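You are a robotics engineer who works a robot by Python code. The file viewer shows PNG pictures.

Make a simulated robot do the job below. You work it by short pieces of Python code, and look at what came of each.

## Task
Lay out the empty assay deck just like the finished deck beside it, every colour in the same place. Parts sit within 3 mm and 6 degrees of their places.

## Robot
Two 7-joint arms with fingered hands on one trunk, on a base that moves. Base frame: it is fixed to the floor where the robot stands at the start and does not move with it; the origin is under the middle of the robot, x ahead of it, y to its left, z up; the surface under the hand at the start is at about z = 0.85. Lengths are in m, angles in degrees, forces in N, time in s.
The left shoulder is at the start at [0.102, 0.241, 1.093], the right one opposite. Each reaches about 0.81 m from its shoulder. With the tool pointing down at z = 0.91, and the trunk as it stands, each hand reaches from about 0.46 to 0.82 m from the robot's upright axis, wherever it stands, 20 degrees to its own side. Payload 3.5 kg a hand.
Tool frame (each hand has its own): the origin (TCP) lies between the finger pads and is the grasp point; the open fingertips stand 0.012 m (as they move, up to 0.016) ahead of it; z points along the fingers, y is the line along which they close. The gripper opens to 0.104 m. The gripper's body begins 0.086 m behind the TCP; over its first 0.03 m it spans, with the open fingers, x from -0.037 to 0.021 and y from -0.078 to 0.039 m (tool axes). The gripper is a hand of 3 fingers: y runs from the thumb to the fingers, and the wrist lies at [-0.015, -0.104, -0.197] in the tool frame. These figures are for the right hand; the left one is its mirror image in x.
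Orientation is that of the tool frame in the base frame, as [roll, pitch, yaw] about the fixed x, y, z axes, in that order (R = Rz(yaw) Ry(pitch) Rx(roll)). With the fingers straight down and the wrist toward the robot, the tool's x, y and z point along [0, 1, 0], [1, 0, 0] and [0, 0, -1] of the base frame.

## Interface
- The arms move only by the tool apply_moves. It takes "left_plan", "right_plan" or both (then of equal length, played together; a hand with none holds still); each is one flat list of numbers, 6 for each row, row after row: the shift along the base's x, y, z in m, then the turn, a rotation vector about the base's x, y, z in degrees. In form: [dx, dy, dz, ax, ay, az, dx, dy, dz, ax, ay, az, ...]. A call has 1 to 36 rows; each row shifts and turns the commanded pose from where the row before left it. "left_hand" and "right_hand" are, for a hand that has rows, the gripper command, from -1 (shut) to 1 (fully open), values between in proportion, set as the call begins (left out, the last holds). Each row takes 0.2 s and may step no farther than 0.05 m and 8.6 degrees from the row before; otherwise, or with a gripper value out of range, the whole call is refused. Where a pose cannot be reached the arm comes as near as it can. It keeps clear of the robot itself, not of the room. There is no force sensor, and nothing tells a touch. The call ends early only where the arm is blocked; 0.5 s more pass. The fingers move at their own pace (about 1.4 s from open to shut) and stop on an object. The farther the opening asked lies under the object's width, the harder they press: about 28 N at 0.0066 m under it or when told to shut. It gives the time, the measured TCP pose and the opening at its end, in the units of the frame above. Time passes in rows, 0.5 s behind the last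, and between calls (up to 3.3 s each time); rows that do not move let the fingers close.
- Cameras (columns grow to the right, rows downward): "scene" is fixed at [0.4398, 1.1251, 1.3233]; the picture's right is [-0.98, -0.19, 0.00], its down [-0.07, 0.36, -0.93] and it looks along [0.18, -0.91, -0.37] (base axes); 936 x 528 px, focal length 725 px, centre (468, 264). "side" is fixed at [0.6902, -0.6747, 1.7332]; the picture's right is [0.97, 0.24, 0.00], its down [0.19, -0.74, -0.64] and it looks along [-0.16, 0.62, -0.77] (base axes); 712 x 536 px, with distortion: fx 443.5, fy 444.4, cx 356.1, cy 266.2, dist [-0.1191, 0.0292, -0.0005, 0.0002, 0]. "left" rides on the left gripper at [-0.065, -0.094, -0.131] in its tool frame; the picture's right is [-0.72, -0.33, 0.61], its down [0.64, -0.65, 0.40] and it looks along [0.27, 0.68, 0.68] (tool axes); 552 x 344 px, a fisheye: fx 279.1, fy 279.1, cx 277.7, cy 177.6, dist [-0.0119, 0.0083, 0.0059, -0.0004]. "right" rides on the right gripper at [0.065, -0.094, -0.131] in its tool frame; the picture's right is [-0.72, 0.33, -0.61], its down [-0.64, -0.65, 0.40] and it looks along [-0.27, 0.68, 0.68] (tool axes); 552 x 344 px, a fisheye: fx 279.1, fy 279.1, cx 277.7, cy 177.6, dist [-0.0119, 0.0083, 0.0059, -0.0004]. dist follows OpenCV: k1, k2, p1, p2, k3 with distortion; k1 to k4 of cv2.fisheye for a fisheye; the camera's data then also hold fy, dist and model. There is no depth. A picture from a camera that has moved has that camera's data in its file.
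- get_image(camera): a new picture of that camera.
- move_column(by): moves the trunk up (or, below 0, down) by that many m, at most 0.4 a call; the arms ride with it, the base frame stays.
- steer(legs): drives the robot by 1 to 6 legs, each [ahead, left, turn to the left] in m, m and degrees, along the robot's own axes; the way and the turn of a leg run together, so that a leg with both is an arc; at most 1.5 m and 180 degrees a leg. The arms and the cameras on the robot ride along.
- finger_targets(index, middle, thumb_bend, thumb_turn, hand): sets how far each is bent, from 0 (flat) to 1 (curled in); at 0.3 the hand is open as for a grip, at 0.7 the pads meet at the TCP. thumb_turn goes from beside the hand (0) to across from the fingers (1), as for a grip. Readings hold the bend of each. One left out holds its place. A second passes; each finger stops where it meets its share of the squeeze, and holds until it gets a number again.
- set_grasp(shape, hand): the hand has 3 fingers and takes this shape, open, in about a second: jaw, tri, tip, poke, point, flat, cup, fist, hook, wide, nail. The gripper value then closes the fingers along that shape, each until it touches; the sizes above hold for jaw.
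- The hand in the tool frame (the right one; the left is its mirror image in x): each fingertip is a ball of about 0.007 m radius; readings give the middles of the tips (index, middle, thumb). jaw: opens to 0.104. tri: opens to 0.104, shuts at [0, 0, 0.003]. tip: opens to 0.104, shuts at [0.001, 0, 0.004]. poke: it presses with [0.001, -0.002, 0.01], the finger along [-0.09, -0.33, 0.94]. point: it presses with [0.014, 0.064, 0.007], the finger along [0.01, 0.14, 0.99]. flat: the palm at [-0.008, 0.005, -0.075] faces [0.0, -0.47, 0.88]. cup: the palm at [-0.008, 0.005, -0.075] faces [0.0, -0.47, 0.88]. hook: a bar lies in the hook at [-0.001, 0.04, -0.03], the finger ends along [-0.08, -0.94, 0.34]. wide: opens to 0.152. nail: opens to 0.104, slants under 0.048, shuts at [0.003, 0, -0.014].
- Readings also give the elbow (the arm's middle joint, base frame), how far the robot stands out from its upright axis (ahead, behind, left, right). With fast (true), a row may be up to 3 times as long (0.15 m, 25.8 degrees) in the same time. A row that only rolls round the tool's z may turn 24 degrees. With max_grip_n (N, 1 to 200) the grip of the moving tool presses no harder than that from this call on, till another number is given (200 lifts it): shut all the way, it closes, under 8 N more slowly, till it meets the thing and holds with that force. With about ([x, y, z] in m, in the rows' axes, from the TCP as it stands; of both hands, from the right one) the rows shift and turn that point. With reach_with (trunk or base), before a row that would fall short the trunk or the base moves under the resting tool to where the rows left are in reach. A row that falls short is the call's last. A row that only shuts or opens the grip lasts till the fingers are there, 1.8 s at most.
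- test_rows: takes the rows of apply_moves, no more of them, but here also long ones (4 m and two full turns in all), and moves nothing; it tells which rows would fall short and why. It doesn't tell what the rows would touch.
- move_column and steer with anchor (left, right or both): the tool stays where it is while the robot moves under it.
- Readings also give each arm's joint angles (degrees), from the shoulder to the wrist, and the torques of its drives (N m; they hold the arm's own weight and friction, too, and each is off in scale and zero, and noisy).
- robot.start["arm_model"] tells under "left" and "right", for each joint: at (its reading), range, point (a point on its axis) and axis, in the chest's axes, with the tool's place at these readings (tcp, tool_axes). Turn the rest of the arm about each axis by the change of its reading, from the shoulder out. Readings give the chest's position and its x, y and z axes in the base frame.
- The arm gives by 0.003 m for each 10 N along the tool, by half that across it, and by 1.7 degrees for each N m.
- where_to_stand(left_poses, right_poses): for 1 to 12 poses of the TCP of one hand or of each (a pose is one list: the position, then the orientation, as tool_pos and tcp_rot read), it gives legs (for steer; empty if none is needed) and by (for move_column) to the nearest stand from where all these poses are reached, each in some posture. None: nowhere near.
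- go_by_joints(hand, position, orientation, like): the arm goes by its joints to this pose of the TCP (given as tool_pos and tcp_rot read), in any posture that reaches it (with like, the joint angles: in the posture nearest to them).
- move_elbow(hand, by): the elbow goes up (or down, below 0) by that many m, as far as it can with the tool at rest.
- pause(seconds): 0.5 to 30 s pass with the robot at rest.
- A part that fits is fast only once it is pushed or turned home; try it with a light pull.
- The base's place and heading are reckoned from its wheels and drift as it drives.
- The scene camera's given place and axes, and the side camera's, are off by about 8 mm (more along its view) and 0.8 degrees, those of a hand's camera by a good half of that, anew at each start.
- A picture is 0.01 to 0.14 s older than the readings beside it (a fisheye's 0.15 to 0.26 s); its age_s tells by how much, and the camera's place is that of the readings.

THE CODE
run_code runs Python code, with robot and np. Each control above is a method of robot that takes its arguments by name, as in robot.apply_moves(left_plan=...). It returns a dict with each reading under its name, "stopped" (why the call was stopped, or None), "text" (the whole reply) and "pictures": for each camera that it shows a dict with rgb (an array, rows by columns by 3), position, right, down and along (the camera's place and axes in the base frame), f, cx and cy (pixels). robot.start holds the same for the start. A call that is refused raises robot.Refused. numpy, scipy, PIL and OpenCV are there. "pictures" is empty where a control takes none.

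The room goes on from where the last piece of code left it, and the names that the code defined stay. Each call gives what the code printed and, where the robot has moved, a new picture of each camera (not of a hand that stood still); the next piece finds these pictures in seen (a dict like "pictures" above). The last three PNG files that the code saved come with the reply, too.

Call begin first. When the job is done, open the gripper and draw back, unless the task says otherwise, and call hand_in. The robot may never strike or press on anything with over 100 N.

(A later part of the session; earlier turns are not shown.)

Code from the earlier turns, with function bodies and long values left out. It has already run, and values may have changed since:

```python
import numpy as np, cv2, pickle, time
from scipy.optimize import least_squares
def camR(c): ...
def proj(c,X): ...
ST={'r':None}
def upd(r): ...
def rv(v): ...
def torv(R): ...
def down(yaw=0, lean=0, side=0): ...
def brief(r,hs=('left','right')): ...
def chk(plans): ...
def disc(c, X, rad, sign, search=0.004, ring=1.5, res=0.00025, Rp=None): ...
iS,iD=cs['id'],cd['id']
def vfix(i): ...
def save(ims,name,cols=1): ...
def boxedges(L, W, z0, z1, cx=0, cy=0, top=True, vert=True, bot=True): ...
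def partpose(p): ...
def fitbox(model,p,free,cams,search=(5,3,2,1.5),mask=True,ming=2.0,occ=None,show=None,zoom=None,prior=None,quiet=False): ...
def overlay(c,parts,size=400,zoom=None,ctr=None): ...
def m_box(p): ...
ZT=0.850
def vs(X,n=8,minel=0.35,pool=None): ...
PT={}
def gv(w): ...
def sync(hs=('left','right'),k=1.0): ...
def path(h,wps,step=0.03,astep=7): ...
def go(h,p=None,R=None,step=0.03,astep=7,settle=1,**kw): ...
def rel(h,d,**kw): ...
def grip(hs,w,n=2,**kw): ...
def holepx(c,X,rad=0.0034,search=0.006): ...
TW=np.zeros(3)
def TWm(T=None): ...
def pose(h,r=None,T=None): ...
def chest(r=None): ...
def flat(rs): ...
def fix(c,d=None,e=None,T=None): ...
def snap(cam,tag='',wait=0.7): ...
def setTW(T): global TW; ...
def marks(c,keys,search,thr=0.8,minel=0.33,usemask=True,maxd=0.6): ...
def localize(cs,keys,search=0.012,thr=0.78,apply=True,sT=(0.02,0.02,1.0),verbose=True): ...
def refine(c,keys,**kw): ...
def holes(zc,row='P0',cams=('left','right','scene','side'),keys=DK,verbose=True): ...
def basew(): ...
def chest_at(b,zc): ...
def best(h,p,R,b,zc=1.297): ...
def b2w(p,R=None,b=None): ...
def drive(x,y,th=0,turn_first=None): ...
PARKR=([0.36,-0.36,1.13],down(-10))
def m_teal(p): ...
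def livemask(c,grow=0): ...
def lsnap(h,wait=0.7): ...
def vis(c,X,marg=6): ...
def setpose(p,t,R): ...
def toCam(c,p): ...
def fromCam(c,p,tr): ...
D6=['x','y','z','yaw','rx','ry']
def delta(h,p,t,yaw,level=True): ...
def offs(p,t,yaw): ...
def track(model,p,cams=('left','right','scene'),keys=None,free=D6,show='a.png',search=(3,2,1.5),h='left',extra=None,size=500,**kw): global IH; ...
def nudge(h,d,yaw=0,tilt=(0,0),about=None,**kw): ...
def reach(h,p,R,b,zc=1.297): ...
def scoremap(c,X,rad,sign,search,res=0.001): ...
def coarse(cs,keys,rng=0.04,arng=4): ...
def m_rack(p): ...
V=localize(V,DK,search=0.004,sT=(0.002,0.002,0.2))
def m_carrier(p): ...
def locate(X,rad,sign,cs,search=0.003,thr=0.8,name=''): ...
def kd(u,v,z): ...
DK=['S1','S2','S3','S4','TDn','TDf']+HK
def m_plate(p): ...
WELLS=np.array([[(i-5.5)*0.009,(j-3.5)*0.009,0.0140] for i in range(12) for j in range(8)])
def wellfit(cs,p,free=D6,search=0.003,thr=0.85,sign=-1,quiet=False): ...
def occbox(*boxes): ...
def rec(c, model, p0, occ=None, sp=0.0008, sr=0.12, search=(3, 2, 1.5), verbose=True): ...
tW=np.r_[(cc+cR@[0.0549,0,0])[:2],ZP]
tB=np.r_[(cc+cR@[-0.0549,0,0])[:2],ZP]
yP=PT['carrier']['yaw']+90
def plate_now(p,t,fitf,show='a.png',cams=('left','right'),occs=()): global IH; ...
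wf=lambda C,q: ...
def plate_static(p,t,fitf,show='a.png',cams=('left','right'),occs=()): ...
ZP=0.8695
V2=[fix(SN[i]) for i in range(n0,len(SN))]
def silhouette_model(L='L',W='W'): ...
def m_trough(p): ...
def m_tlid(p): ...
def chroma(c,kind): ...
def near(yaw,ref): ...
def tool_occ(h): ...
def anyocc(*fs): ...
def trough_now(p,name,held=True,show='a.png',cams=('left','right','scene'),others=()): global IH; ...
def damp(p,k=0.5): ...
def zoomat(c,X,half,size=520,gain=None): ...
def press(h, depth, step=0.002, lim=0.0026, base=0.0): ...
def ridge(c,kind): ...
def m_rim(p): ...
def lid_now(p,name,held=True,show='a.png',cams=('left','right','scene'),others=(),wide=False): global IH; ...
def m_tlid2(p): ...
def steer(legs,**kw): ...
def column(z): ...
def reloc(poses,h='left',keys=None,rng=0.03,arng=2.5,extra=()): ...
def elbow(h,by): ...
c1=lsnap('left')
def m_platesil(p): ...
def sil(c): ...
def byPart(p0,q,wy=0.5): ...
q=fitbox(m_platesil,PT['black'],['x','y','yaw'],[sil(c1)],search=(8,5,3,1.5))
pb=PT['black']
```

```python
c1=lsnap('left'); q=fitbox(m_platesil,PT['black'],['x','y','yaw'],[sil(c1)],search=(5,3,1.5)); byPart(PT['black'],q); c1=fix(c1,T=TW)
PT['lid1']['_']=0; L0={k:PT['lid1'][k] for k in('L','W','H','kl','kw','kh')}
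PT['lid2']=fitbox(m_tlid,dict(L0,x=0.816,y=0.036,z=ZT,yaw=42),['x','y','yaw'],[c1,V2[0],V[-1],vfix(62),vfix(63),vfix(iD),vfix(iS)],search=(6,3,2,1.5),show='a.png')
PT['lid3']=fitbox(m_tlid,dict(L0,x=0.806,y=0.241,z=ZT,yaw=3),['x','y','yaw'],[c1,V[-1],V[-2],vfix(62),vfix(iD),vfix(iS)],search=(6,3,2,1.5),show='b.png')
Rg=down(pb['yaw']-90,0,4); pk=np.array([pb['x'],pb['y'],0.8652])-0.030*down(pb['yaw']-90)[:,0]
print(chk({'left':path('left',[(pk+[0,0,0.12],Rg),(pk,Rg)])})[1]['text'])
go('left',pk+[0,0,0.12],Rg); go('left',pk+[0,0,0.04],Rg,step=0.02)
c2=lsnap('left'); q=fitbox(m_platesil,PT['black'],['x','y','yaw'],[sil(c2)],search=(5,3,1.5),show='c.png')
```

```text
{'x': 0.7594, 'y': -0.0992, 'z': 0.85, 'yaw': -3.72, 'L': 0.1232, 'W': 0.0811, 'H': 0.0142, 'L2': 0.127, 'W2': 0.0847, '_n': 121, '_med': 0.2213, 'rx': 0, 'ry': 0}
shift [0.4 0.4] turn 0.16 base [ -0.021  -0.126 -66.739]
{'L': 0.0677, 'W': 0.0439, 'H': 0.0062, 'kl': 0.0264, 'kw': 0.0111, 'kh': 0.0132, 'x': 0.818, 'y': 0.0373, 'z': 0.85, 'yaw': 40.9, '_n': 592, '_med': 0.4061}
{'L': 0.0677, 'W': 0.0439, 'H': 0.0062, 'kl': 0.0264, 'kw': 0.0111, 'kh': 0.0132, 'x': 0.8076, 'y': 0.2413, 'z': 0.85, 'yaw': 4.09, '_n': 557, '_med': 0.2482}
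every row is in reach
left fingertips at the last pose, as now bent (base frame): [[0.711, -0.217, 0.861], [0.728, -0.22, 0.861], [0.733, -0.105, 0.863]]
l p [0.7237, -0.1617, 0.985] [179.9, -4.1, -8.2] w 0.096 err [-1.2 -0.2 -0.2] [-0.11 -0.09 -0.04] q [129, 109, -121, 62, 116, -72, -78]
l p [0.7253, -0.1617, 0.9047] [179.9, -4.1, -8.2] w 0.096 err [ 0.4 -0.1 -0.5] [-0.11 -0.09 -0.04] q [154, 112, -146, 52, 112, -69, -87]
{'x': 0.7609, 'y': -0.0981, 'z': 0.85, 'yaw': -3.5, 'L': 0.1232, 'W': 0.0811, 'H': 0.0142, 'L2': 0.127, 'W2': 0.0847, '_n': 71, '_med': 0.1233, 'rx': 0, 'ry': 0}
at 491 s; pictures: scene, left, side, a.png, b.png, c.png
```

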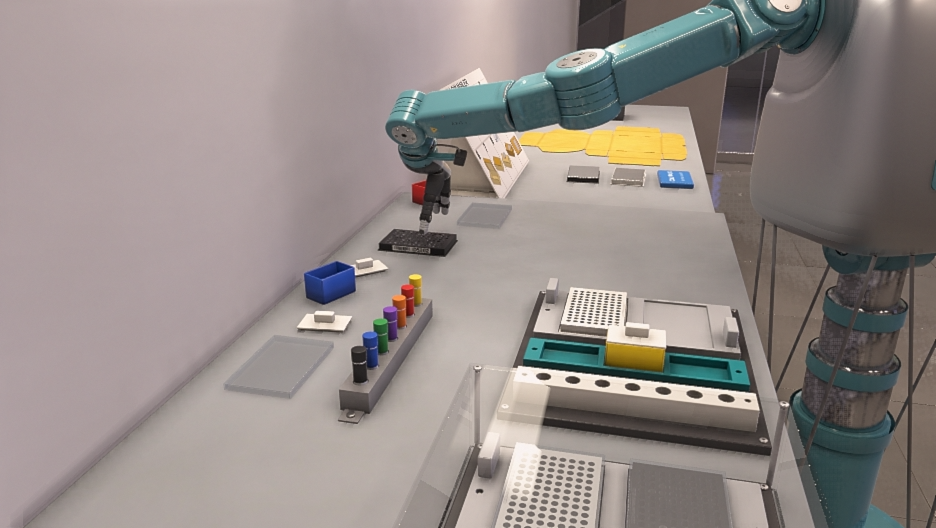

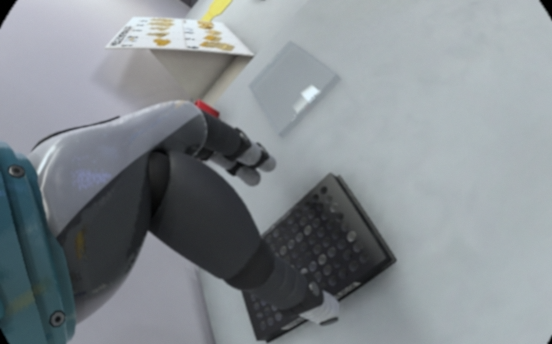

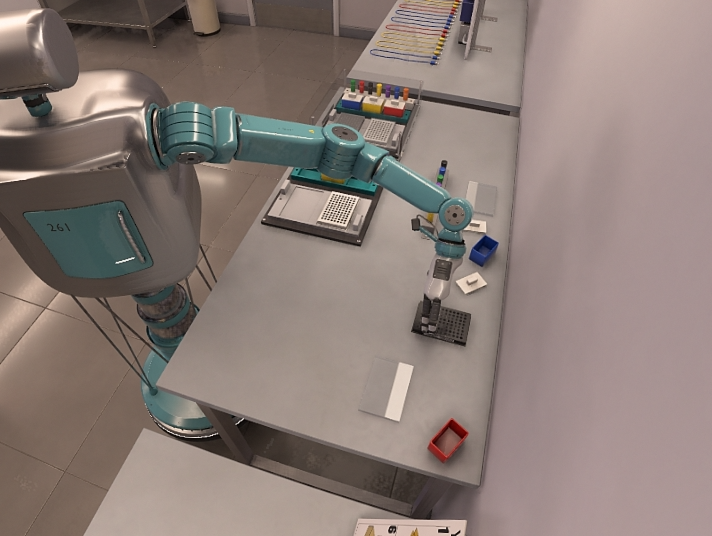

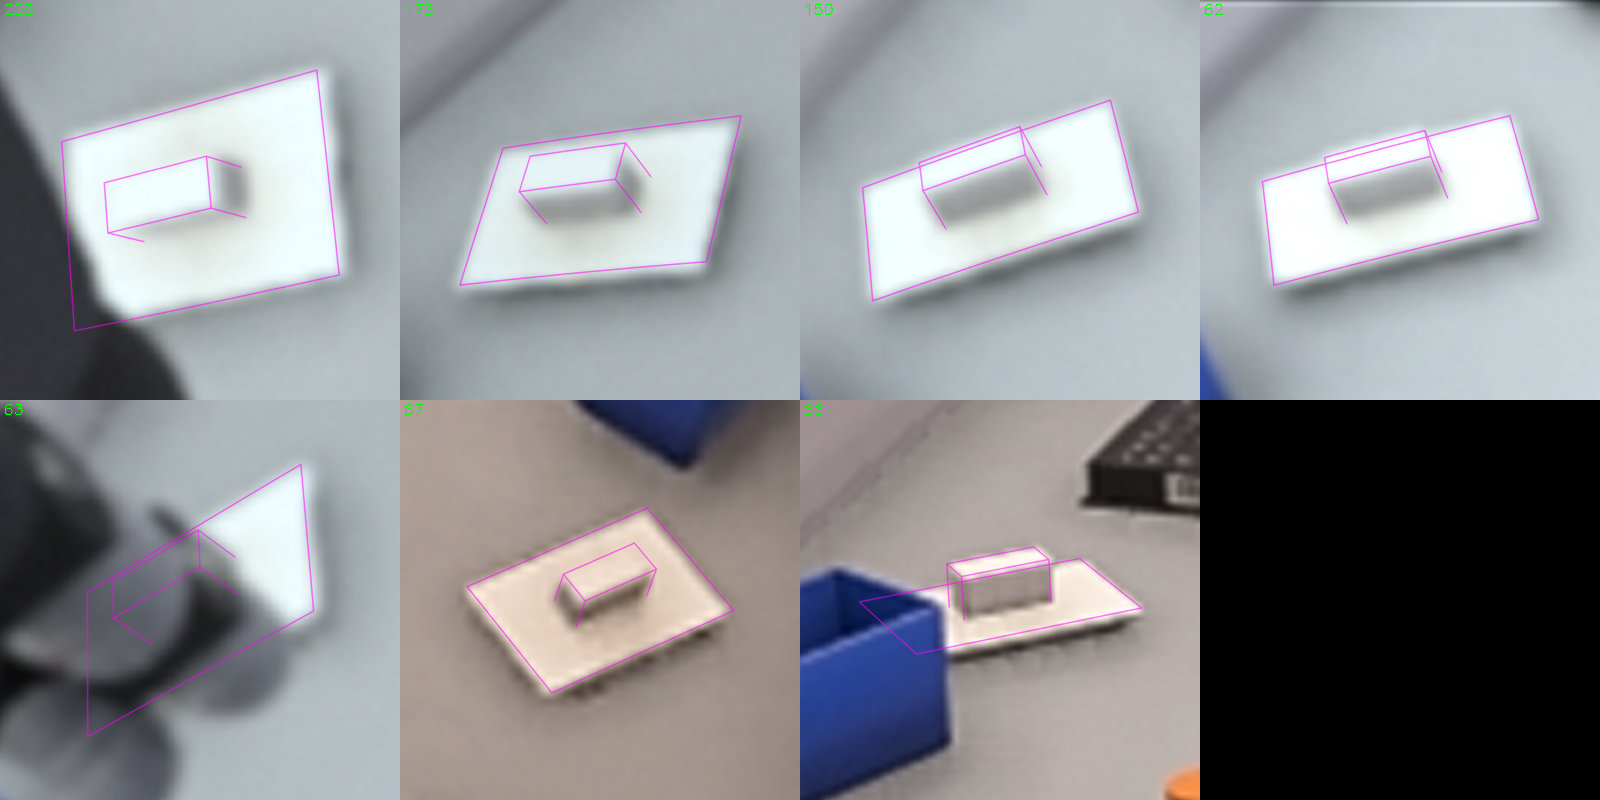

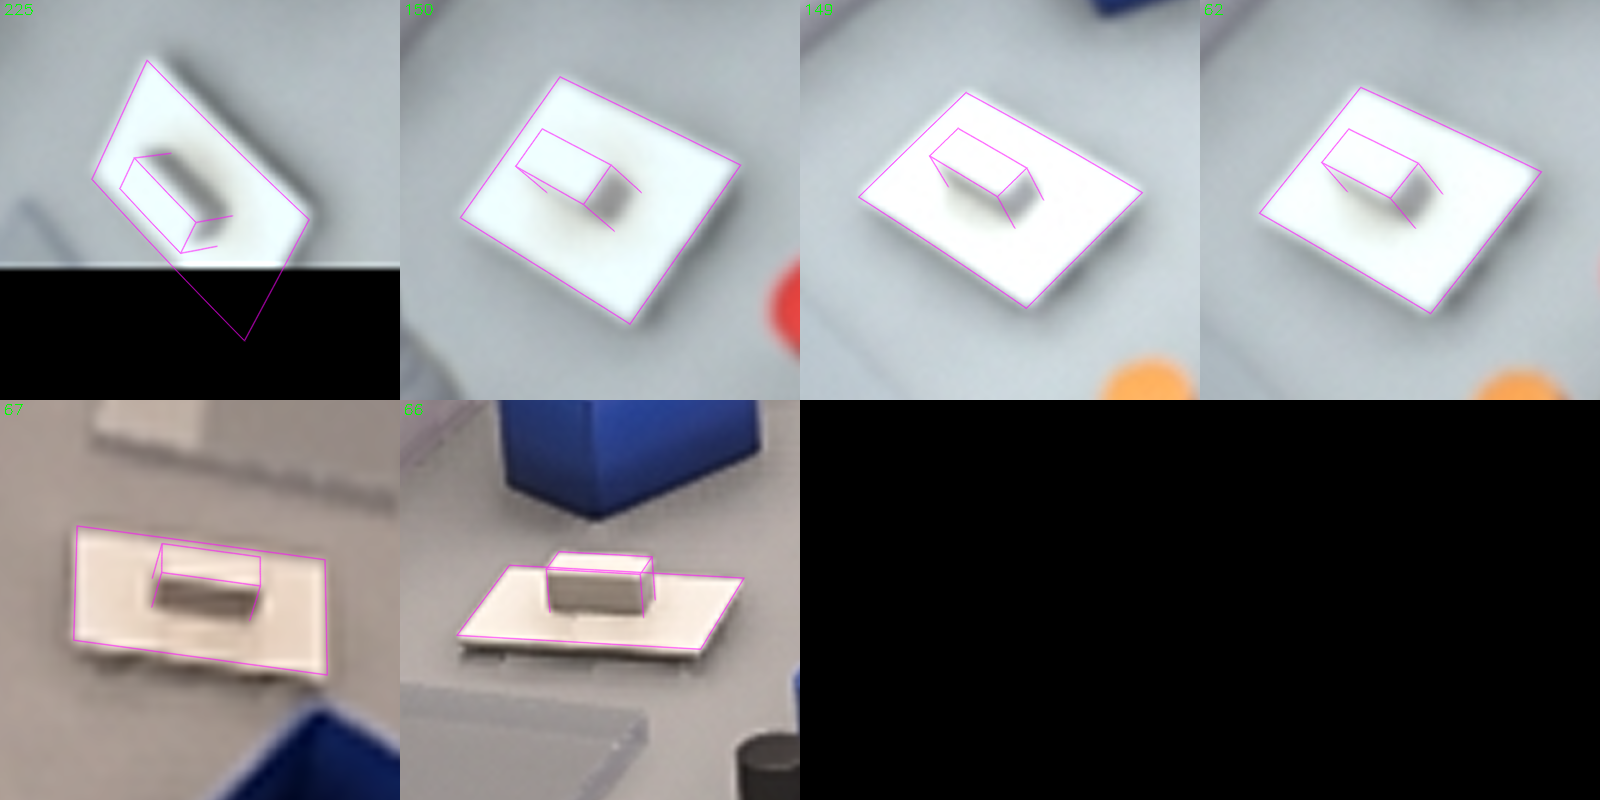

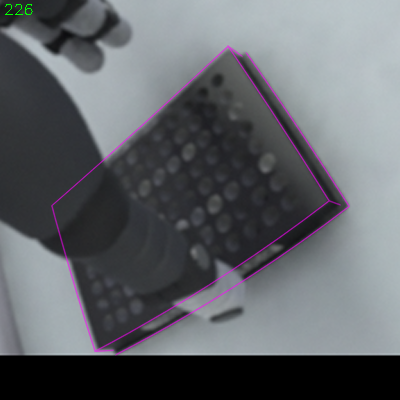

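```python
p=dict(q); pk=np.array([p['x'],p['y'],0.8645])-0.030*down(p['yaw']-90)[:,0]
go('left',pk+[0,0,0.01],Rg,step=0.01,quiet=True); go('left',pk,Rg,step=0.005)
r=grip('left',None,n=4,max_grip_n=25); print(r['left_fingertips'])
c1=lsnap('left'); p=fitbox(m_platesil,p,['x','y','yaw'],[sil(c1)],search=(3,2,1.5)); IH=toCam(c1,p)
rel('left',[0,0,0.008],step=0.003,blend=0,quiet=True)
c2=lsnap('left'); p=fitbox(m_platesil,fromCam(c2,p,IH),D6,[sil(c2)],search=(3,2,1.5),prior=dict(z=0.001,rx=1,ry=2))
rel('left',[-0.12,0,0],step=0.012,blend=0)
c2=lsnap('left'); p=fitbox(m_platesil,fromCam(c2,p,IH),D6,[sil(c2)],search=(3,2,1.5),prior=dict(z=0.001,rx=1,ry=2))
press('left',0.0095,lim=0.002)
grip('left',0.098,n=4)
rel('left',[0,0,0.03],step=0.008,quiet=True)
c2=lsnap('left'); p=fitbox(m_platesil,dict(p,z=ZT,rx=0,ry=0),['x','y','yaw'],[sil(c2)],search=(4,2,1.5),show='a.png')
```

```text
l p [0.724, -0.1602, 0.865] [180.0, -4.1, -8.1] w 0.096 err [-2.1  0.5  0.5] [-0.01 -0.1   0.06] q [170, 120, -148, 45, 97, -74, -91]
l p [0.724, -0.1603, 0.865] [180.0, -4.1, -8.1] w 0.0791 err [-1.6  0.3  0.4] [-0.   -0.07  0.05] q [170, 120, -148, 45, 97, -74, -91]
[[-0.0063, 0.045, 0.0052], [0.0112, 0.0458, 0.0041], [0.0, -0.0443, 0.004]]
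{'x': 0.761, 'y': -0.0986, 'z': 0.85, 'yaw': -3.04, 'L': 0.1232, 'W': 0.0811, 'H': 0.0142, 'L2': 0.127, 'W2': 0.0847, '_n': 66, '_med': 0.1478, 'rx': 0, 'ry': 0}
{'x': 0.7628, 'y': -0.0999, 'z': 0.8547, 'yaw': -3.58, 'L': 0.1232, 'W': 0.0811, 'H': 0.0142, 'L2': 0.127, 'W2': 0.0847, '_n': 75, '_med': 0.1048, 'rx': 0.08, 'ry': 0.35}
l p [0.6077, -0.1508, 0.8723] [179.9, -4.0, -8.1] w 0.0768 err [ 1.7  0.1 -0.3] [-0.1   0.03  0.04] q [140, 138, -128, 91, 91, -68, -70]
{'x': 0.643, 'y': -0.0995, 'z': 0.8552, 'yaw': -2.89, 'L': 0.1232, 'W': 0.0811, 'H': 0.0142, 'L2': 0.127, 'W2': 0.0847, '_n': 65, '_med': 0.1221, 'rx': 0.03, 'ry': 0.98}
  pressed 9.5 of 9.5 mm, lag [np.float64(-0.0), np.float64(-2.1), np.float64(-1.0), np.float64(-0.1), np.float64(1.1)]
l p [0.6069, -0.1514, 0.8619] [-179.6, -4.0, -8.1] w 0.0948 err [ 1.  -0.6 -1.2] [0.4  0.   0.08] q [141, 138, -130, 90, 90, -67, -71]
{'x': 0.6418, 'y': -0.0991, 'z': 0.85, 'yaw': -3.41, 'L': 0.1232, 'W': 0.0811, 'H': 0.0142, 'L2': 0.127, 'W2': 0.0847, '_n': 68, '_med': 0.1302, 'rx': 0, 'ry': 0}
at 507 s; pictures: scene, left, side, a.png
```

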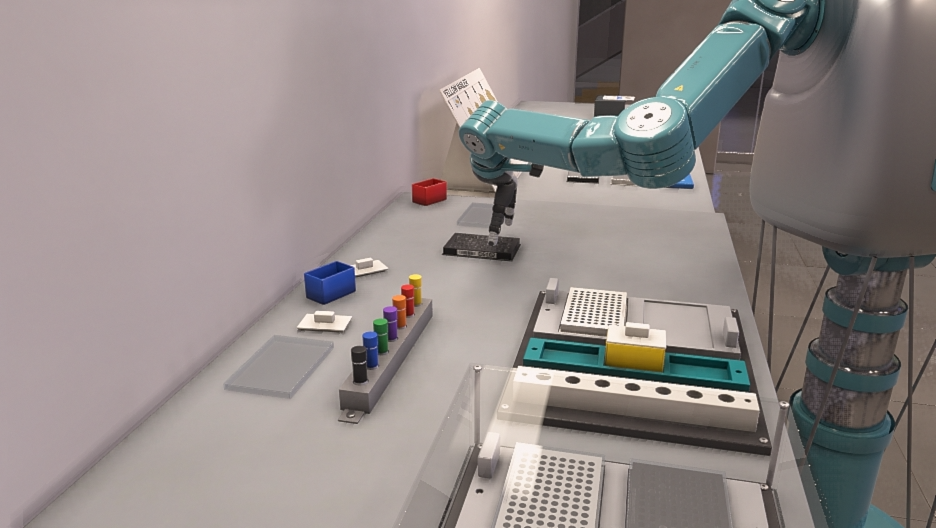

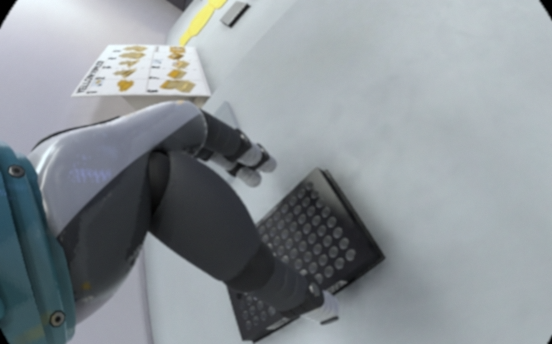

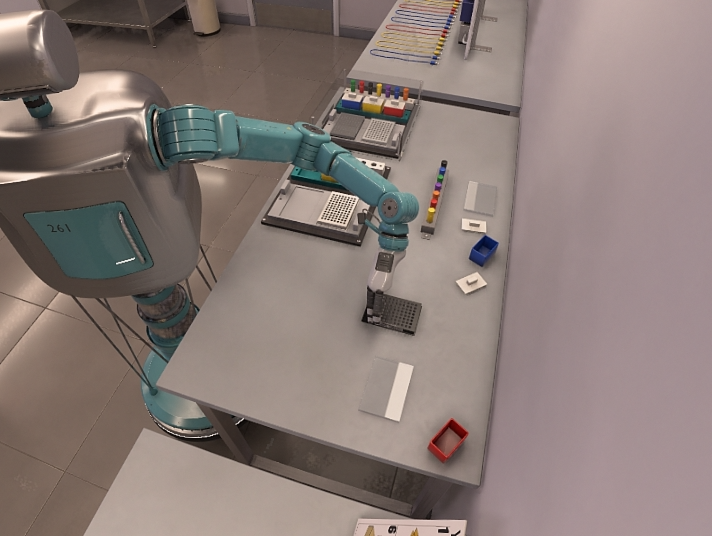

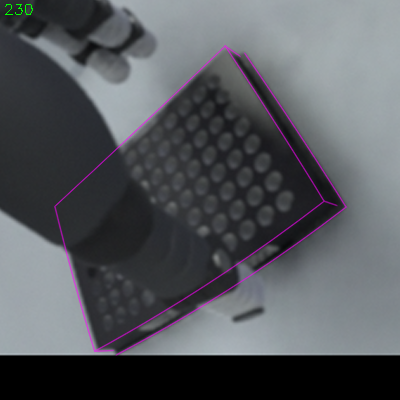

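```python
Rg=down(p['yaw']-90); pk=np.array([p['x'],p['y'],0.8652])
go('left',pk+[0,0,0.05],Rg,step=0.015,quiet=True)
print(ST['r']['left_elbow']); elbow('left',0.12)
go('left',pk+[0,0,0.03],Rg,step=0.015)
c2=lsnap('left'); p=fitbox(m_platesil,p,['x','y','yaw'],[sil(c2)],search=(4,2,1.5)); Rg=down(p['yaw']-90); pk=np.array([p['x'],p['y'],0.8650])
go('left',pk+[0,0,0.01],Rg,step=0.01,quiet=True); go('left',pk,Rg,step=0.005)
r=grip('left',None,n=4,max_grip_n=20); print(r['left_fingertips'])
c1=lsnap('left'); p=fitbox(m_platesil,p,['x','y','yaw'],[sil(c1)],search=(3,2,1.5)); IH=toCam(c1,p)
rel('left',[0,0,0.015],step=0.004,blend=0,quiet=True)
c2=lsnap('left'); p=fitbox(m_platesil,fromCam(c2,p,IH),D6,[sil(c2)],search=(3,2,1.5),prior=dict(z=0.001,rx=1,ry=1),show='a.png'); IH=toCam(c2,p)
```

```text
[0.4253, 0.0821, 1.1278]
elbow [0.4624, 0.088, 1.2373] [100, 113, -122, 82, 132, -49, -81] None
l p [0.6374, -0.1559, 0.8951] [-179.7, 0.2, -8.2] w 0.0949 err [ 0.4  0.5 -0.1] [ 0.31  0.18 -0.03] q [104, 112, -129, 80, 136, -47, -85]
{'x': 0.642, 'y': -0.0992, 'z': 0.85, 'yaw': -3.37, 'L': 0.1232, 'W': 0.0811, 'H': 0.0142, 'L2': 0.127, 'W2': 0.0847, '_n': 57, '_med': 0.1978, 'rx': 0, 'ry': 0}
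l p [0.6376, -0.1566, 0.8647] [179.9, 0.0, -8.2] w 0.0949 err [ 0.4 -0.1 -0.3] [-0.1   0.01 -0.07] q [111, 110, -140, 76, 140, -45, -91]
l p [0.6376, -0.1569, 0.865] [179.9, 0.0, -8.2] w 0.0758 err [ 0.4 -0.4  0.1] [-0.07  0.   -0.05] q [111, 110, -140, 76, 140, -45, -91]
[[-0.0062, 0.0455, 0.0035], [0.011, 0.0447, 0.004], [0.0003, -0.0452, 0.0034]]
{'x': 0.6417, 'y': -0.0992, 'z': 0.85, 'yaw': -2.08, 'L': 0.1232, 'W': 0.0811, 'H': 0.0142, 'L2': 0.127, 'W2': 0.0847, '_n': 26, '_med': 0.2296, 'rx': 0, 'ry': 0}
{'x': 0.6425, 'y': -0.1004, 'z': 0.8664, 'yaw': -1.95, 'L': 0.1232, 'W': 0.0811, 'H': 0.0142, 'L2': 0.127, 'W2': 0.0847, '_n': 35, '_med': 0.2668, 'rx': 0.13, 'ry': 0.15}
at 517 s; pictures: scene, left, side, a.png
```

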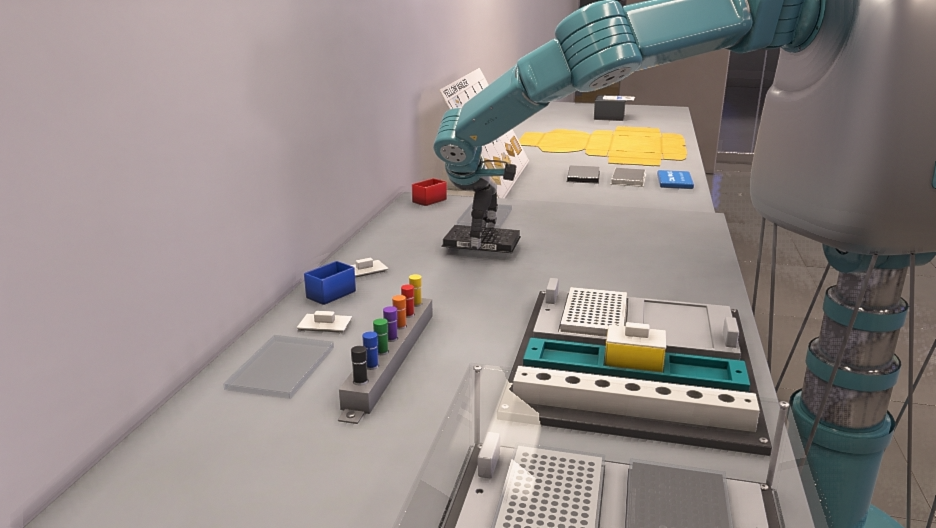

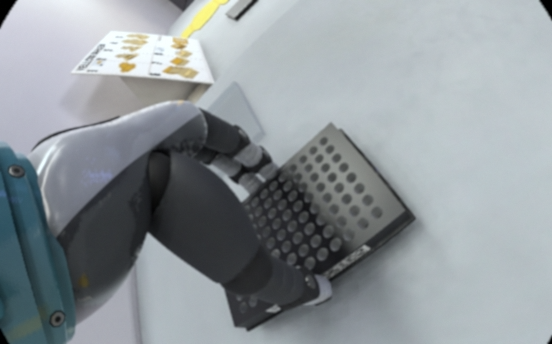

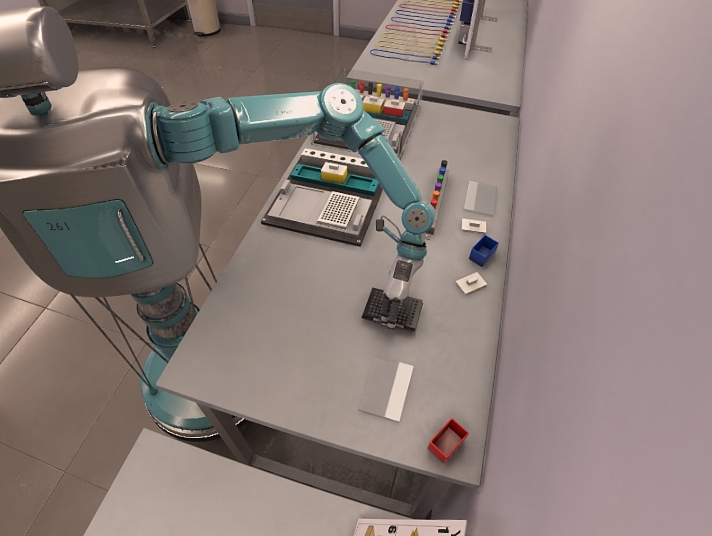

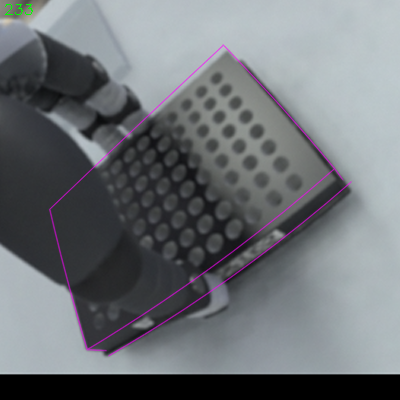

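```python
def wellfit(cs,p,free=D6,search=0.003,thr=0.85,signs=(-1,),quiet=False,every=2):
    p=dict(p)
    for it in range(2):
        t,R=partpose(p); O=[]
        for c in cs:
            I=[];U=[]
            for i,w in enumerate(WELLS):
                X=R@w+t
                if (i+i//8)%every==0 and vis(c,X,8):
                    Y,s=max([disc(c,X,0.003,sg,search if it==0 else 0.0015,ring=1.5,res=0.0004,Rp=R) for sg in signs],key=lambda a:a[1])
                    if s>thr: I.append(i); U.append(proj(c,Y))
            if I: O.append((c,I,np.array(U)))
        if sum(len(o[1]) for o in O)<6: print('no wells'); return p
        x0=[p.get(k,0) for k in free]
        def res(x):
            q=dict(p); q.update(zip(free,x)); t,R=partpose(q); return np.concatenate([(proj(c,WELLS[I]@R.T+t)-U).ravel() for c,I,U in O]+[(np.array(x)-x0)*0.3/[3 if k in('yaw','rx','ry') else 3e-3 for k in free]])
        s=least_squares(res,x0,x_scale=[.3 if k in('yaw','rx','ry') else 1e-3 for k in free],loss='cauchy',f_scale=0.3); p.update(zip(free,map(float,s.x)))
    if not quiet: print('wells',[len(o[1]) for o in O],'med %.2f'%np.median(np.abs(s.fun)),{k:round(p[k],4) for k in D6})
    return p
wb=lambda C,q: wellfit(C,q,signs=(-1,1),thr=0.8,every=1,search=0.002)
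p=wellfit([c2],dict(p,yaw=-3.2),signs=(-1,1),thr=0.8,every=1); IH=toCam(c2,p); im=overlay(c2,[(m_plate,p)]); save([im],'a.png')
rel('left',[0,0,0.15],step=0.015,blend=0,quiet=True)
go('left',*b2w([0.45,0.38,1.04],down(-30)),step=0.02,astep=4)
drive(-0.05,basew()[1],basew()[2]); column(1.297)
drive(-0.10,0.0,0); brief(ST['r'],('left',))
```

```text
wells [41] med 0.07 {'x': 0.6435, 'y': -0.0988, 'z': 0.8661, 'yaw': -3.1283, 'rx': 0.1882, 'ry': -0.2575}
l p [0.4762, -0.433, 1.0408] [179.8, -0.3, -11.6] w 0.0765 err [-1.5  0.9  0.8] [-0.23 -0.27 -0.1 ] q [82, 85, -81, 111, 90, -49, -5]
base [ -0.049  -0.124 -66.641]
chest [-0.0444, -0.1457, 1.2969]
base [-0.097  0.001 -0.545]
t=532 | l p=[0.3802, 0.3492, 1.0398] e=[179.9, -0.2, 56.4] w=0.0768 q=[76, 83, -82, 109, 88, -44, -6]
at 532 s; pictures: scene, right, left, side, a.png
```

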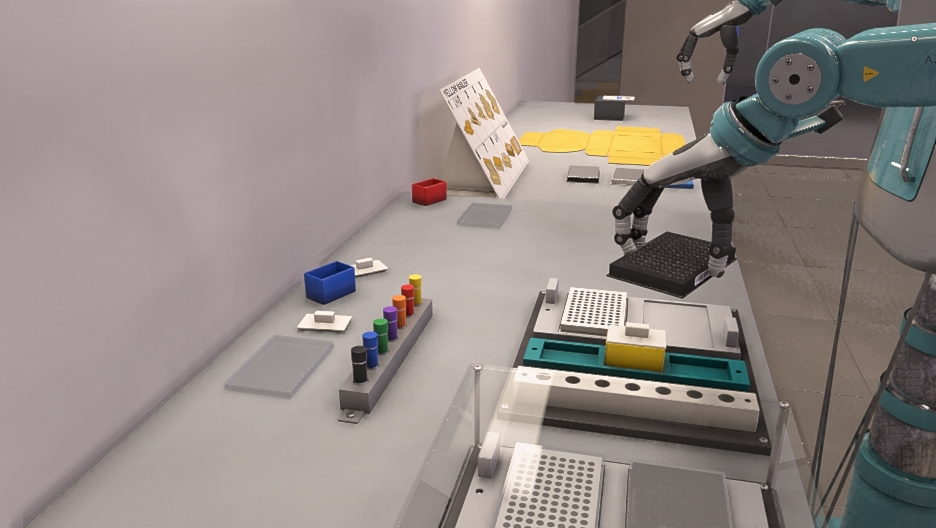

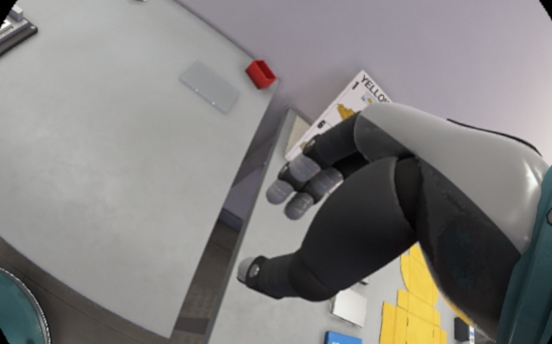

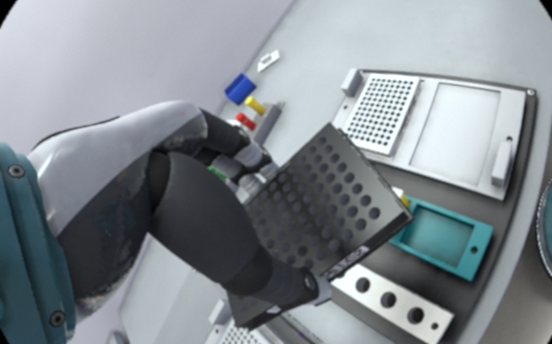

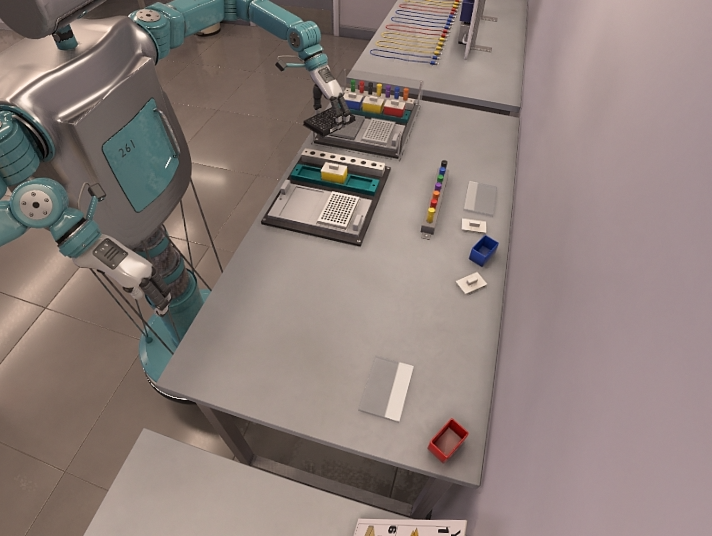

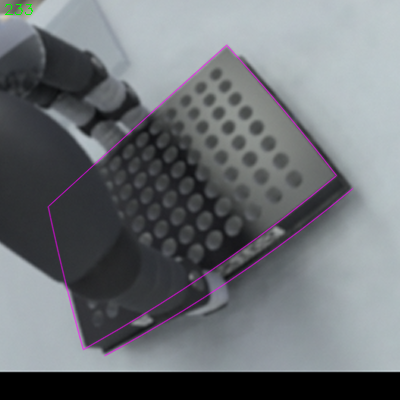

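```python
go('right',[0.34,-0.04,1.02],down(30),quiet=True)
cs=reloc([(None,None)],extra=('right',))
p=wb(cs[:1],fromCam(cs[0],p,IH)); IH=toCam(cs[0],p)
pg,Rg=delta('left',p,tB+[0,0,0.011],yP)
go('left',pg+[0,0,0.09],Rg,step=0.02,astep=4,quiet=True); go('left',pg,Rg,step=0.012,blend=0)
OW=[(PT['white'],0.132,0.09,0,0.016)]
def plate_now(p,t,fitf,show='a.png',cams=('left','right'),occs=(),model=None):
    global IH
    C=[lsnap(k,0.7 if i==0 else 0) for i,k in enumerate(cams)]
    C=localize(C,DK,search=0.003,apply=False,sT=(0.0005,0.0005,0.07),verbose=False)
    q=fitf(C[:1],fromCam(C[0],p,IH)); IHn=toCam(C[0],q); print('  in-hand shift',np.round((IHn[0]-IH[0])@camR(C[0])*1000,1),np.round(torv(IHn[1]@IH[1].T)@camR(C[0]),2)); IH=IHn
    oc=anyocc(occbox((q,0.132,0.09,-0.001,0.016),*occs),tool_occ('left'))
    C=[rec(c,m_carrier,PT['carrier'],oc) for c in C]; q=fromCam(C[0],q,IH); offs(q,t,yP)
    q=fitf(C,q); offs(q,t,yP)
    if show: save([overlay(c,[(model or m_plate,q),(m_carrier,PT['carrier'])],size=600,zoom=2.4,ctr=t) for c in C],show,len(C))
    return q,C
p,C=plate_now(p,tB,wb,occs=OW)
```

```text
coarse: score 6.7 of 17, turn 0.00 shift 0.001 0.000
TW [-0.0069  0.0018  2.7775]
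  234 S4:0.6 TDn:0.2 H0:0.2 H1:0.2 H2:0.3 Hn:0.0 e [-0.1  0.4  0.4] [ 0.01  0.03 -0.09]
  235 S1:0.3 S4:0.3 TDn:0.1 TDf:0.0 e [ 0.1 -0.4 -0.1] [-0.11 -0.09  0.06]
base [-0.098  0.002 -0.623]
wells [28] med 0.17 {'x': 0.3561, 'y': 0.37, 'z': 1.0246, 'yaw': 58.9164, 'rx': 0.092, 'ry': 1.1244}
l p [0.34, 0.1669, 0.8961] [179.3, -1.4, 85.3] w 0.0769 err [0.6 1.5 0.4] [ 0.06 -0.51  0.17] q [57, 50, -90, 120, 16, -71, 82]
wells [35] med 0.17 {'x': 0.324, 'y': 0.1854, 'z': 0.8798, 'yaw': 87.4974, 'rx': -0.4065, 'ry': 0.4524}
  in-hand shift [ 0.8  0.5 -1.1] [-0.51 -0.17 -0.25]
  rec left [-0.1 -0.1 -0.1] [-0.    0.    0.09] n 139 med 0.18
  rec right [ 0.6 -0.2 -1.1] [-0.03 -0.52 -0.06] n 196 med 0.20
  off u 0.15 v 0.47 z 10.23 mm, yaw -0.05 rx -0.41 ry 0.45
wells [35, 67] med 0.09 {'x': 0.3239, 'y': 0.1851, 'z': 0.8796, 'yaw': 87.5779, 'rx': -0.5613, 'ry': 0.6299}
  off u 0.15 v 0.39 z 10.09 mm, yaw -0.06 rx -0.56 ry 0.63
at 542 s; pictures: scene, right, left, side, a.png
```

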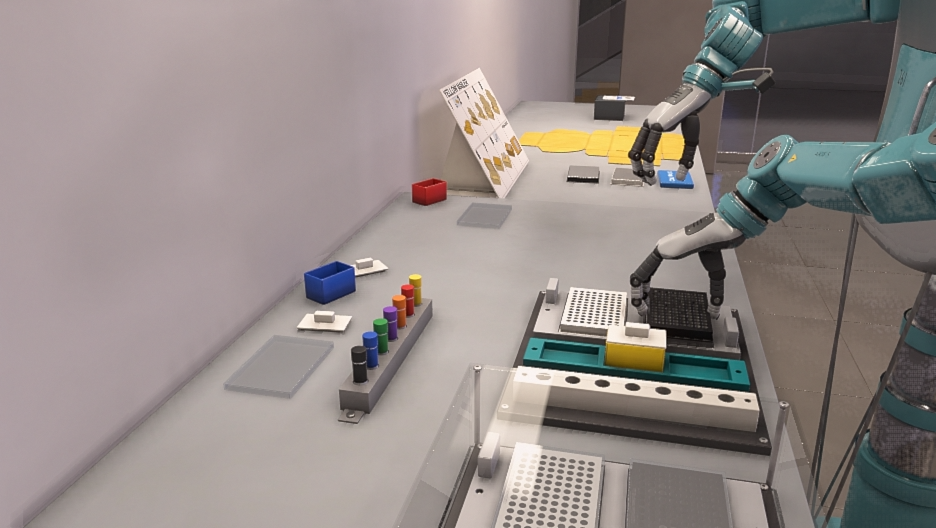

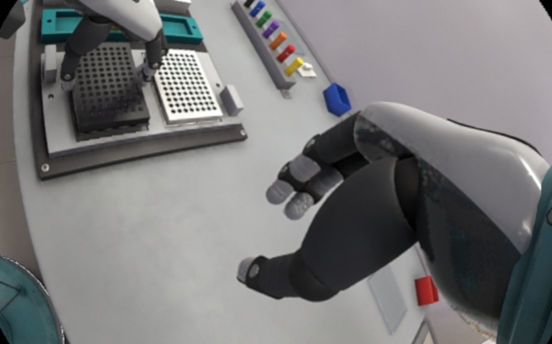

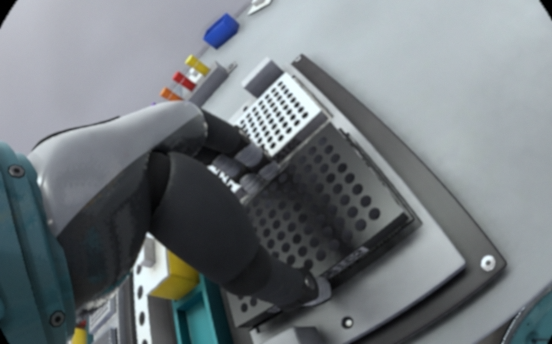

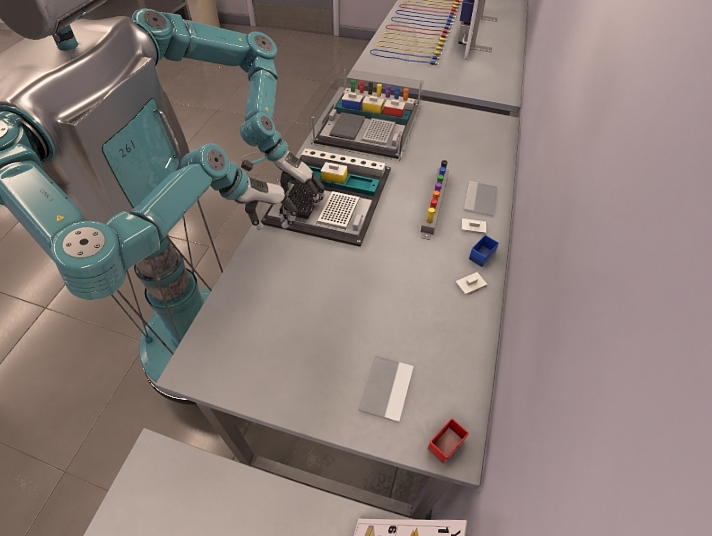

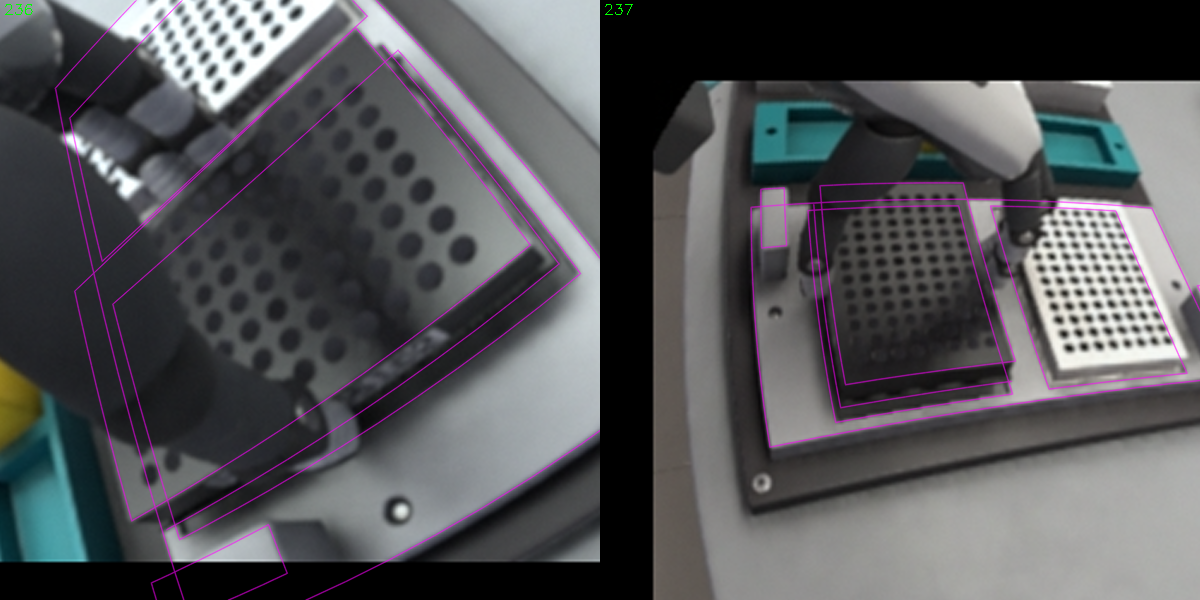

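```python
pg,Rg=delta('left',damp(p,0.7),tB+[0,0,0.0055],yP); go('left',pg,Rg,step=0.002,astep=0.4,blend=0)
p,C=plate_now(p,tB,wb,occs=OW,show=None)
pg,Rg=delta('left',damp(p,0.3),tB+[0,0,p['z']-ZP],yP); go('left',pg,Rg,step=0.002,astep=0.5,blend=0,settle=0,quiet=True)
press('left',0.0055,step=0.0015,lim=0.0022)
p,C=plate_now(p,tB,wb,occs=OW)
```

```text
l p [0.3405, 0.1664, 0.8914] [-179.9, -1.8, 85.3] w 0.0767 err [1.2 1.6 0.3] [ 0.03 -0.09  0.13] q [57, 50, -90, 119, 17, -71, 82]
wells [39] med 0.15 {'x': 0.3239, 'y': 0.1846, 'z': 0.8748, 'yaw': 87.8189, 'rx': -0.171, 'ry': -0.5007}
  in-hand shift [ 0.1 -0.  -0.1] [ 0.63 -0.33  0.28]
  rec left [ 0.  -0.1 -0.2] [-0.    0.    0.06] n 115 med 0.18
  rec right [ 0.3 -0.5 -0. ] [-0.   -0.02 -0.04] n 167 med 0.20
  off u 0.20 v -0.21 z 5.07 mm, yaw 0.24 rx -0.17 ry -0.50
wells [39, 64] med 0.12 {'x': 0.3236, 'y': 0.1845, 'z': 0.8754, 'yaw': 87.7456, 'rx': 0.2, 'ry': -0.982}
  off u -0.07 v -0.16 z 5.86 mm, yaw 0.11 rx 0.20 ry -0.98
  pressed 5.5 of 5.5 mm, lag [np.float64(0.6), np.float64(-0.9), np.float64(-0.2), np.float64(1.4)]
wells [39] med 0.16 {'x': 0.3237, 'y': 0.1852, 'z': 0.8697, 'yaw': 88.2534, 'rx': -0.2099, 'ry': -1.0973}
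  in-hand shift [-0.2 -0.2  0.3] [0.48 0.06 0.38]
  rec left [-0.1 -0.1 -0.1] [-0.   -0.    0.02] n 104 med 0.13
  rec right [ 0.5 -0.1 -1.1] [-0.03 -0.59 -0.14] n 185 med 0.22
  off u -0.08 v 0.42 z 0.15 mm, yaw 0.63 rx -0.21 ry -1.10
wells [38, 60] med 0.07 {'x': 0.3237, 'y': 0.1851, 'z': 0.8696, 'yaw': 88.2125, 'rx': -0.3217, 'ry': -0.9789}
  off u -0.04 v 0.38 z 0.08 mm, yaw 0.58 rx -0.32 ry -0.98
at 547 s; pictures: scene, left, side, a.png
```

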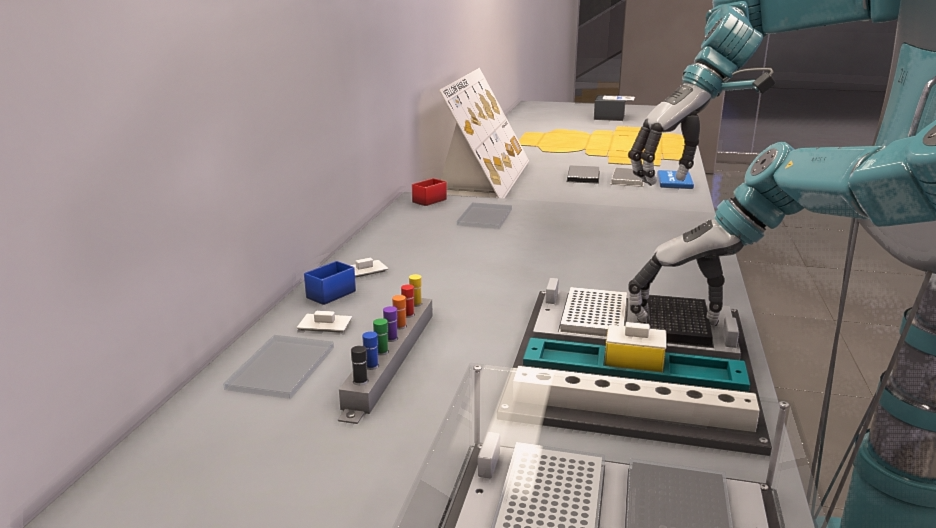

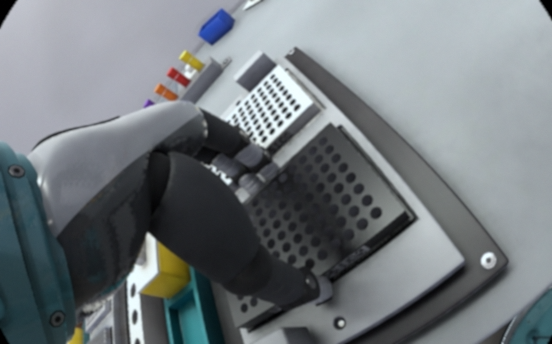

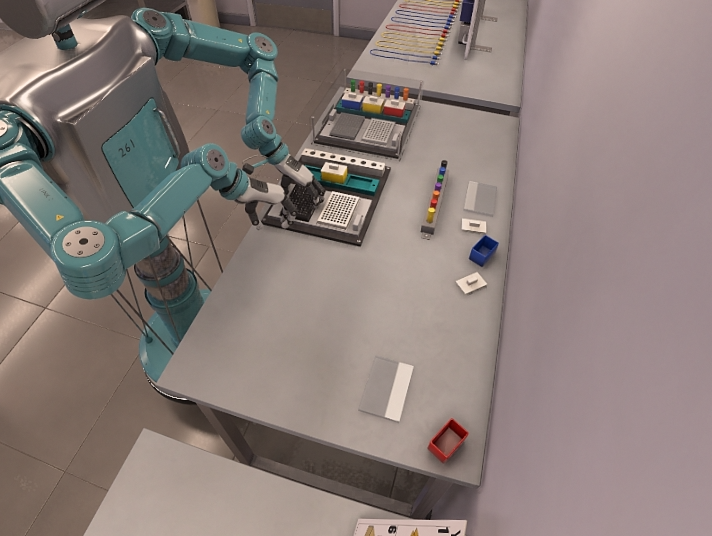

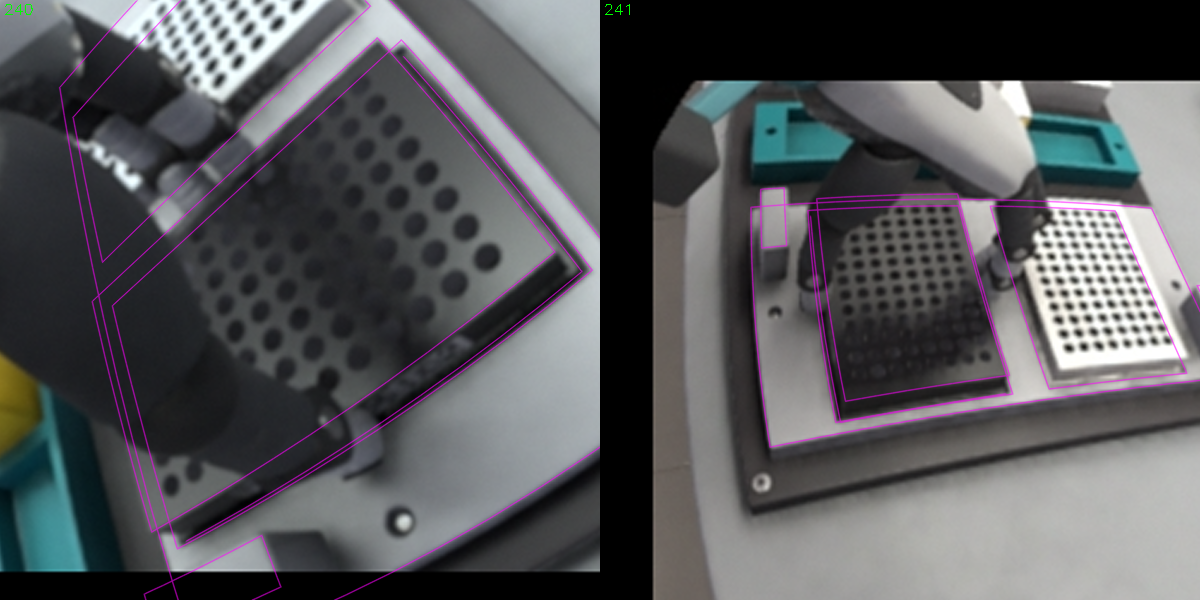

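```python
nudge('left',[0,-0.0002,0.0006],-0.3,quiet=True)
grip('left',0.093,n=4)
rel('left',[0,0,0.015],step=0.005,quiet=True); rel('left',[0,0,0.06],step=0.02,quiet=True)
def plate_static(p,t,fitf,show='a.png',cams=('left','right'),occs=(),model=None):
    C=[lsnap(k,0.7 if i==0 else 0) for i,k in enumerate(cams)]
    C=localize(C,DK,search=0.003,apply=False,sT=(0.0005,0.0005,0.07),verbose=False)
    oc=anyocc(occbox((p,0.132,0.09,-0.001,0.016),*occs),tool_occ('left')); C=[rec(c,m_carrier,PT['carrier'],oc) for c in C]
    for c in C: offs(fitf([c],p),t,yP)
    q=fitf(C,p); offs(q,t,yP)
    if show: save([overlay(c,[(model or m_plate,q),(m_carrier,PT['carrier'])],size=600,zoom=2.8,ctr=t) for c in C],show,len(C))
    return q,C
p,C=plate_static(dict(p,rx=0,ry=0),tB,wb,occs=OW); PT['black']=p
q=wellfit(C,PT['white']); offs(q,tW,yP)
```

```text
l p [0.3399, 0.1651, 0.887] [180.0, -1.3, 84.8] w 0.0919 err [0.6 0.2 0.8] [-0.18 -0.13  0.03] q [57, 50, -91, 118, 16, -69, 83]
  rec left [ 0.2 -0.2  0.5] [-0.01 -0.01  0.02] n 152 med 0.18
  rec right [ 0.3 -0.1 -0.7] [-0.02 -0.39 -0.09] n 206 med 0.25
wells [80] med 0.09 {'x': 0.3237, 'y': 0.1838, 'z': 0.869, 'yaw': 87.8411, 'rx': -0.5781, 'ry': -0.2704}
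  off u -0.03 v -0.84 z -0.54 mm, yaw 0.20 rx -0.58 ry -0.27
wells [88] med 0.03 {'x': 0.3233, 'y': 0.1835, 'z': 0.8693, 'yaw': 87.6157, 'rx': -0.4418, 'ry': 0.0477}
  off u -0.40 v -1.16 z -0.17 mm, yaw -0.02 rx -0.44 ry 0.05
wells [80, 88] med 0.08 {'x': 0.3234, 'y': 0.1837, 'z': 0.8692, 'yaw': 87.7456, 'rx': -0.4649, 'ry': -0.0126}
  off u -0.24 v -0.99 z -0.30 mm, yaw 0.11 rx -0.46 ry -0.01
wells [39, 48] med 0.05 {'x': 0.4337, 'y': 0.1806, 'z': 0.8694, 'yaw': 87.3316, 'rx': -0.1531, 'ry': -0.0783}
  off u 0.24 v 0.45 z -0.11 mm, yaw -0.31 rx -0.15 ry -0.08
at 552 s; pictures: scene, left, side, a.png
```

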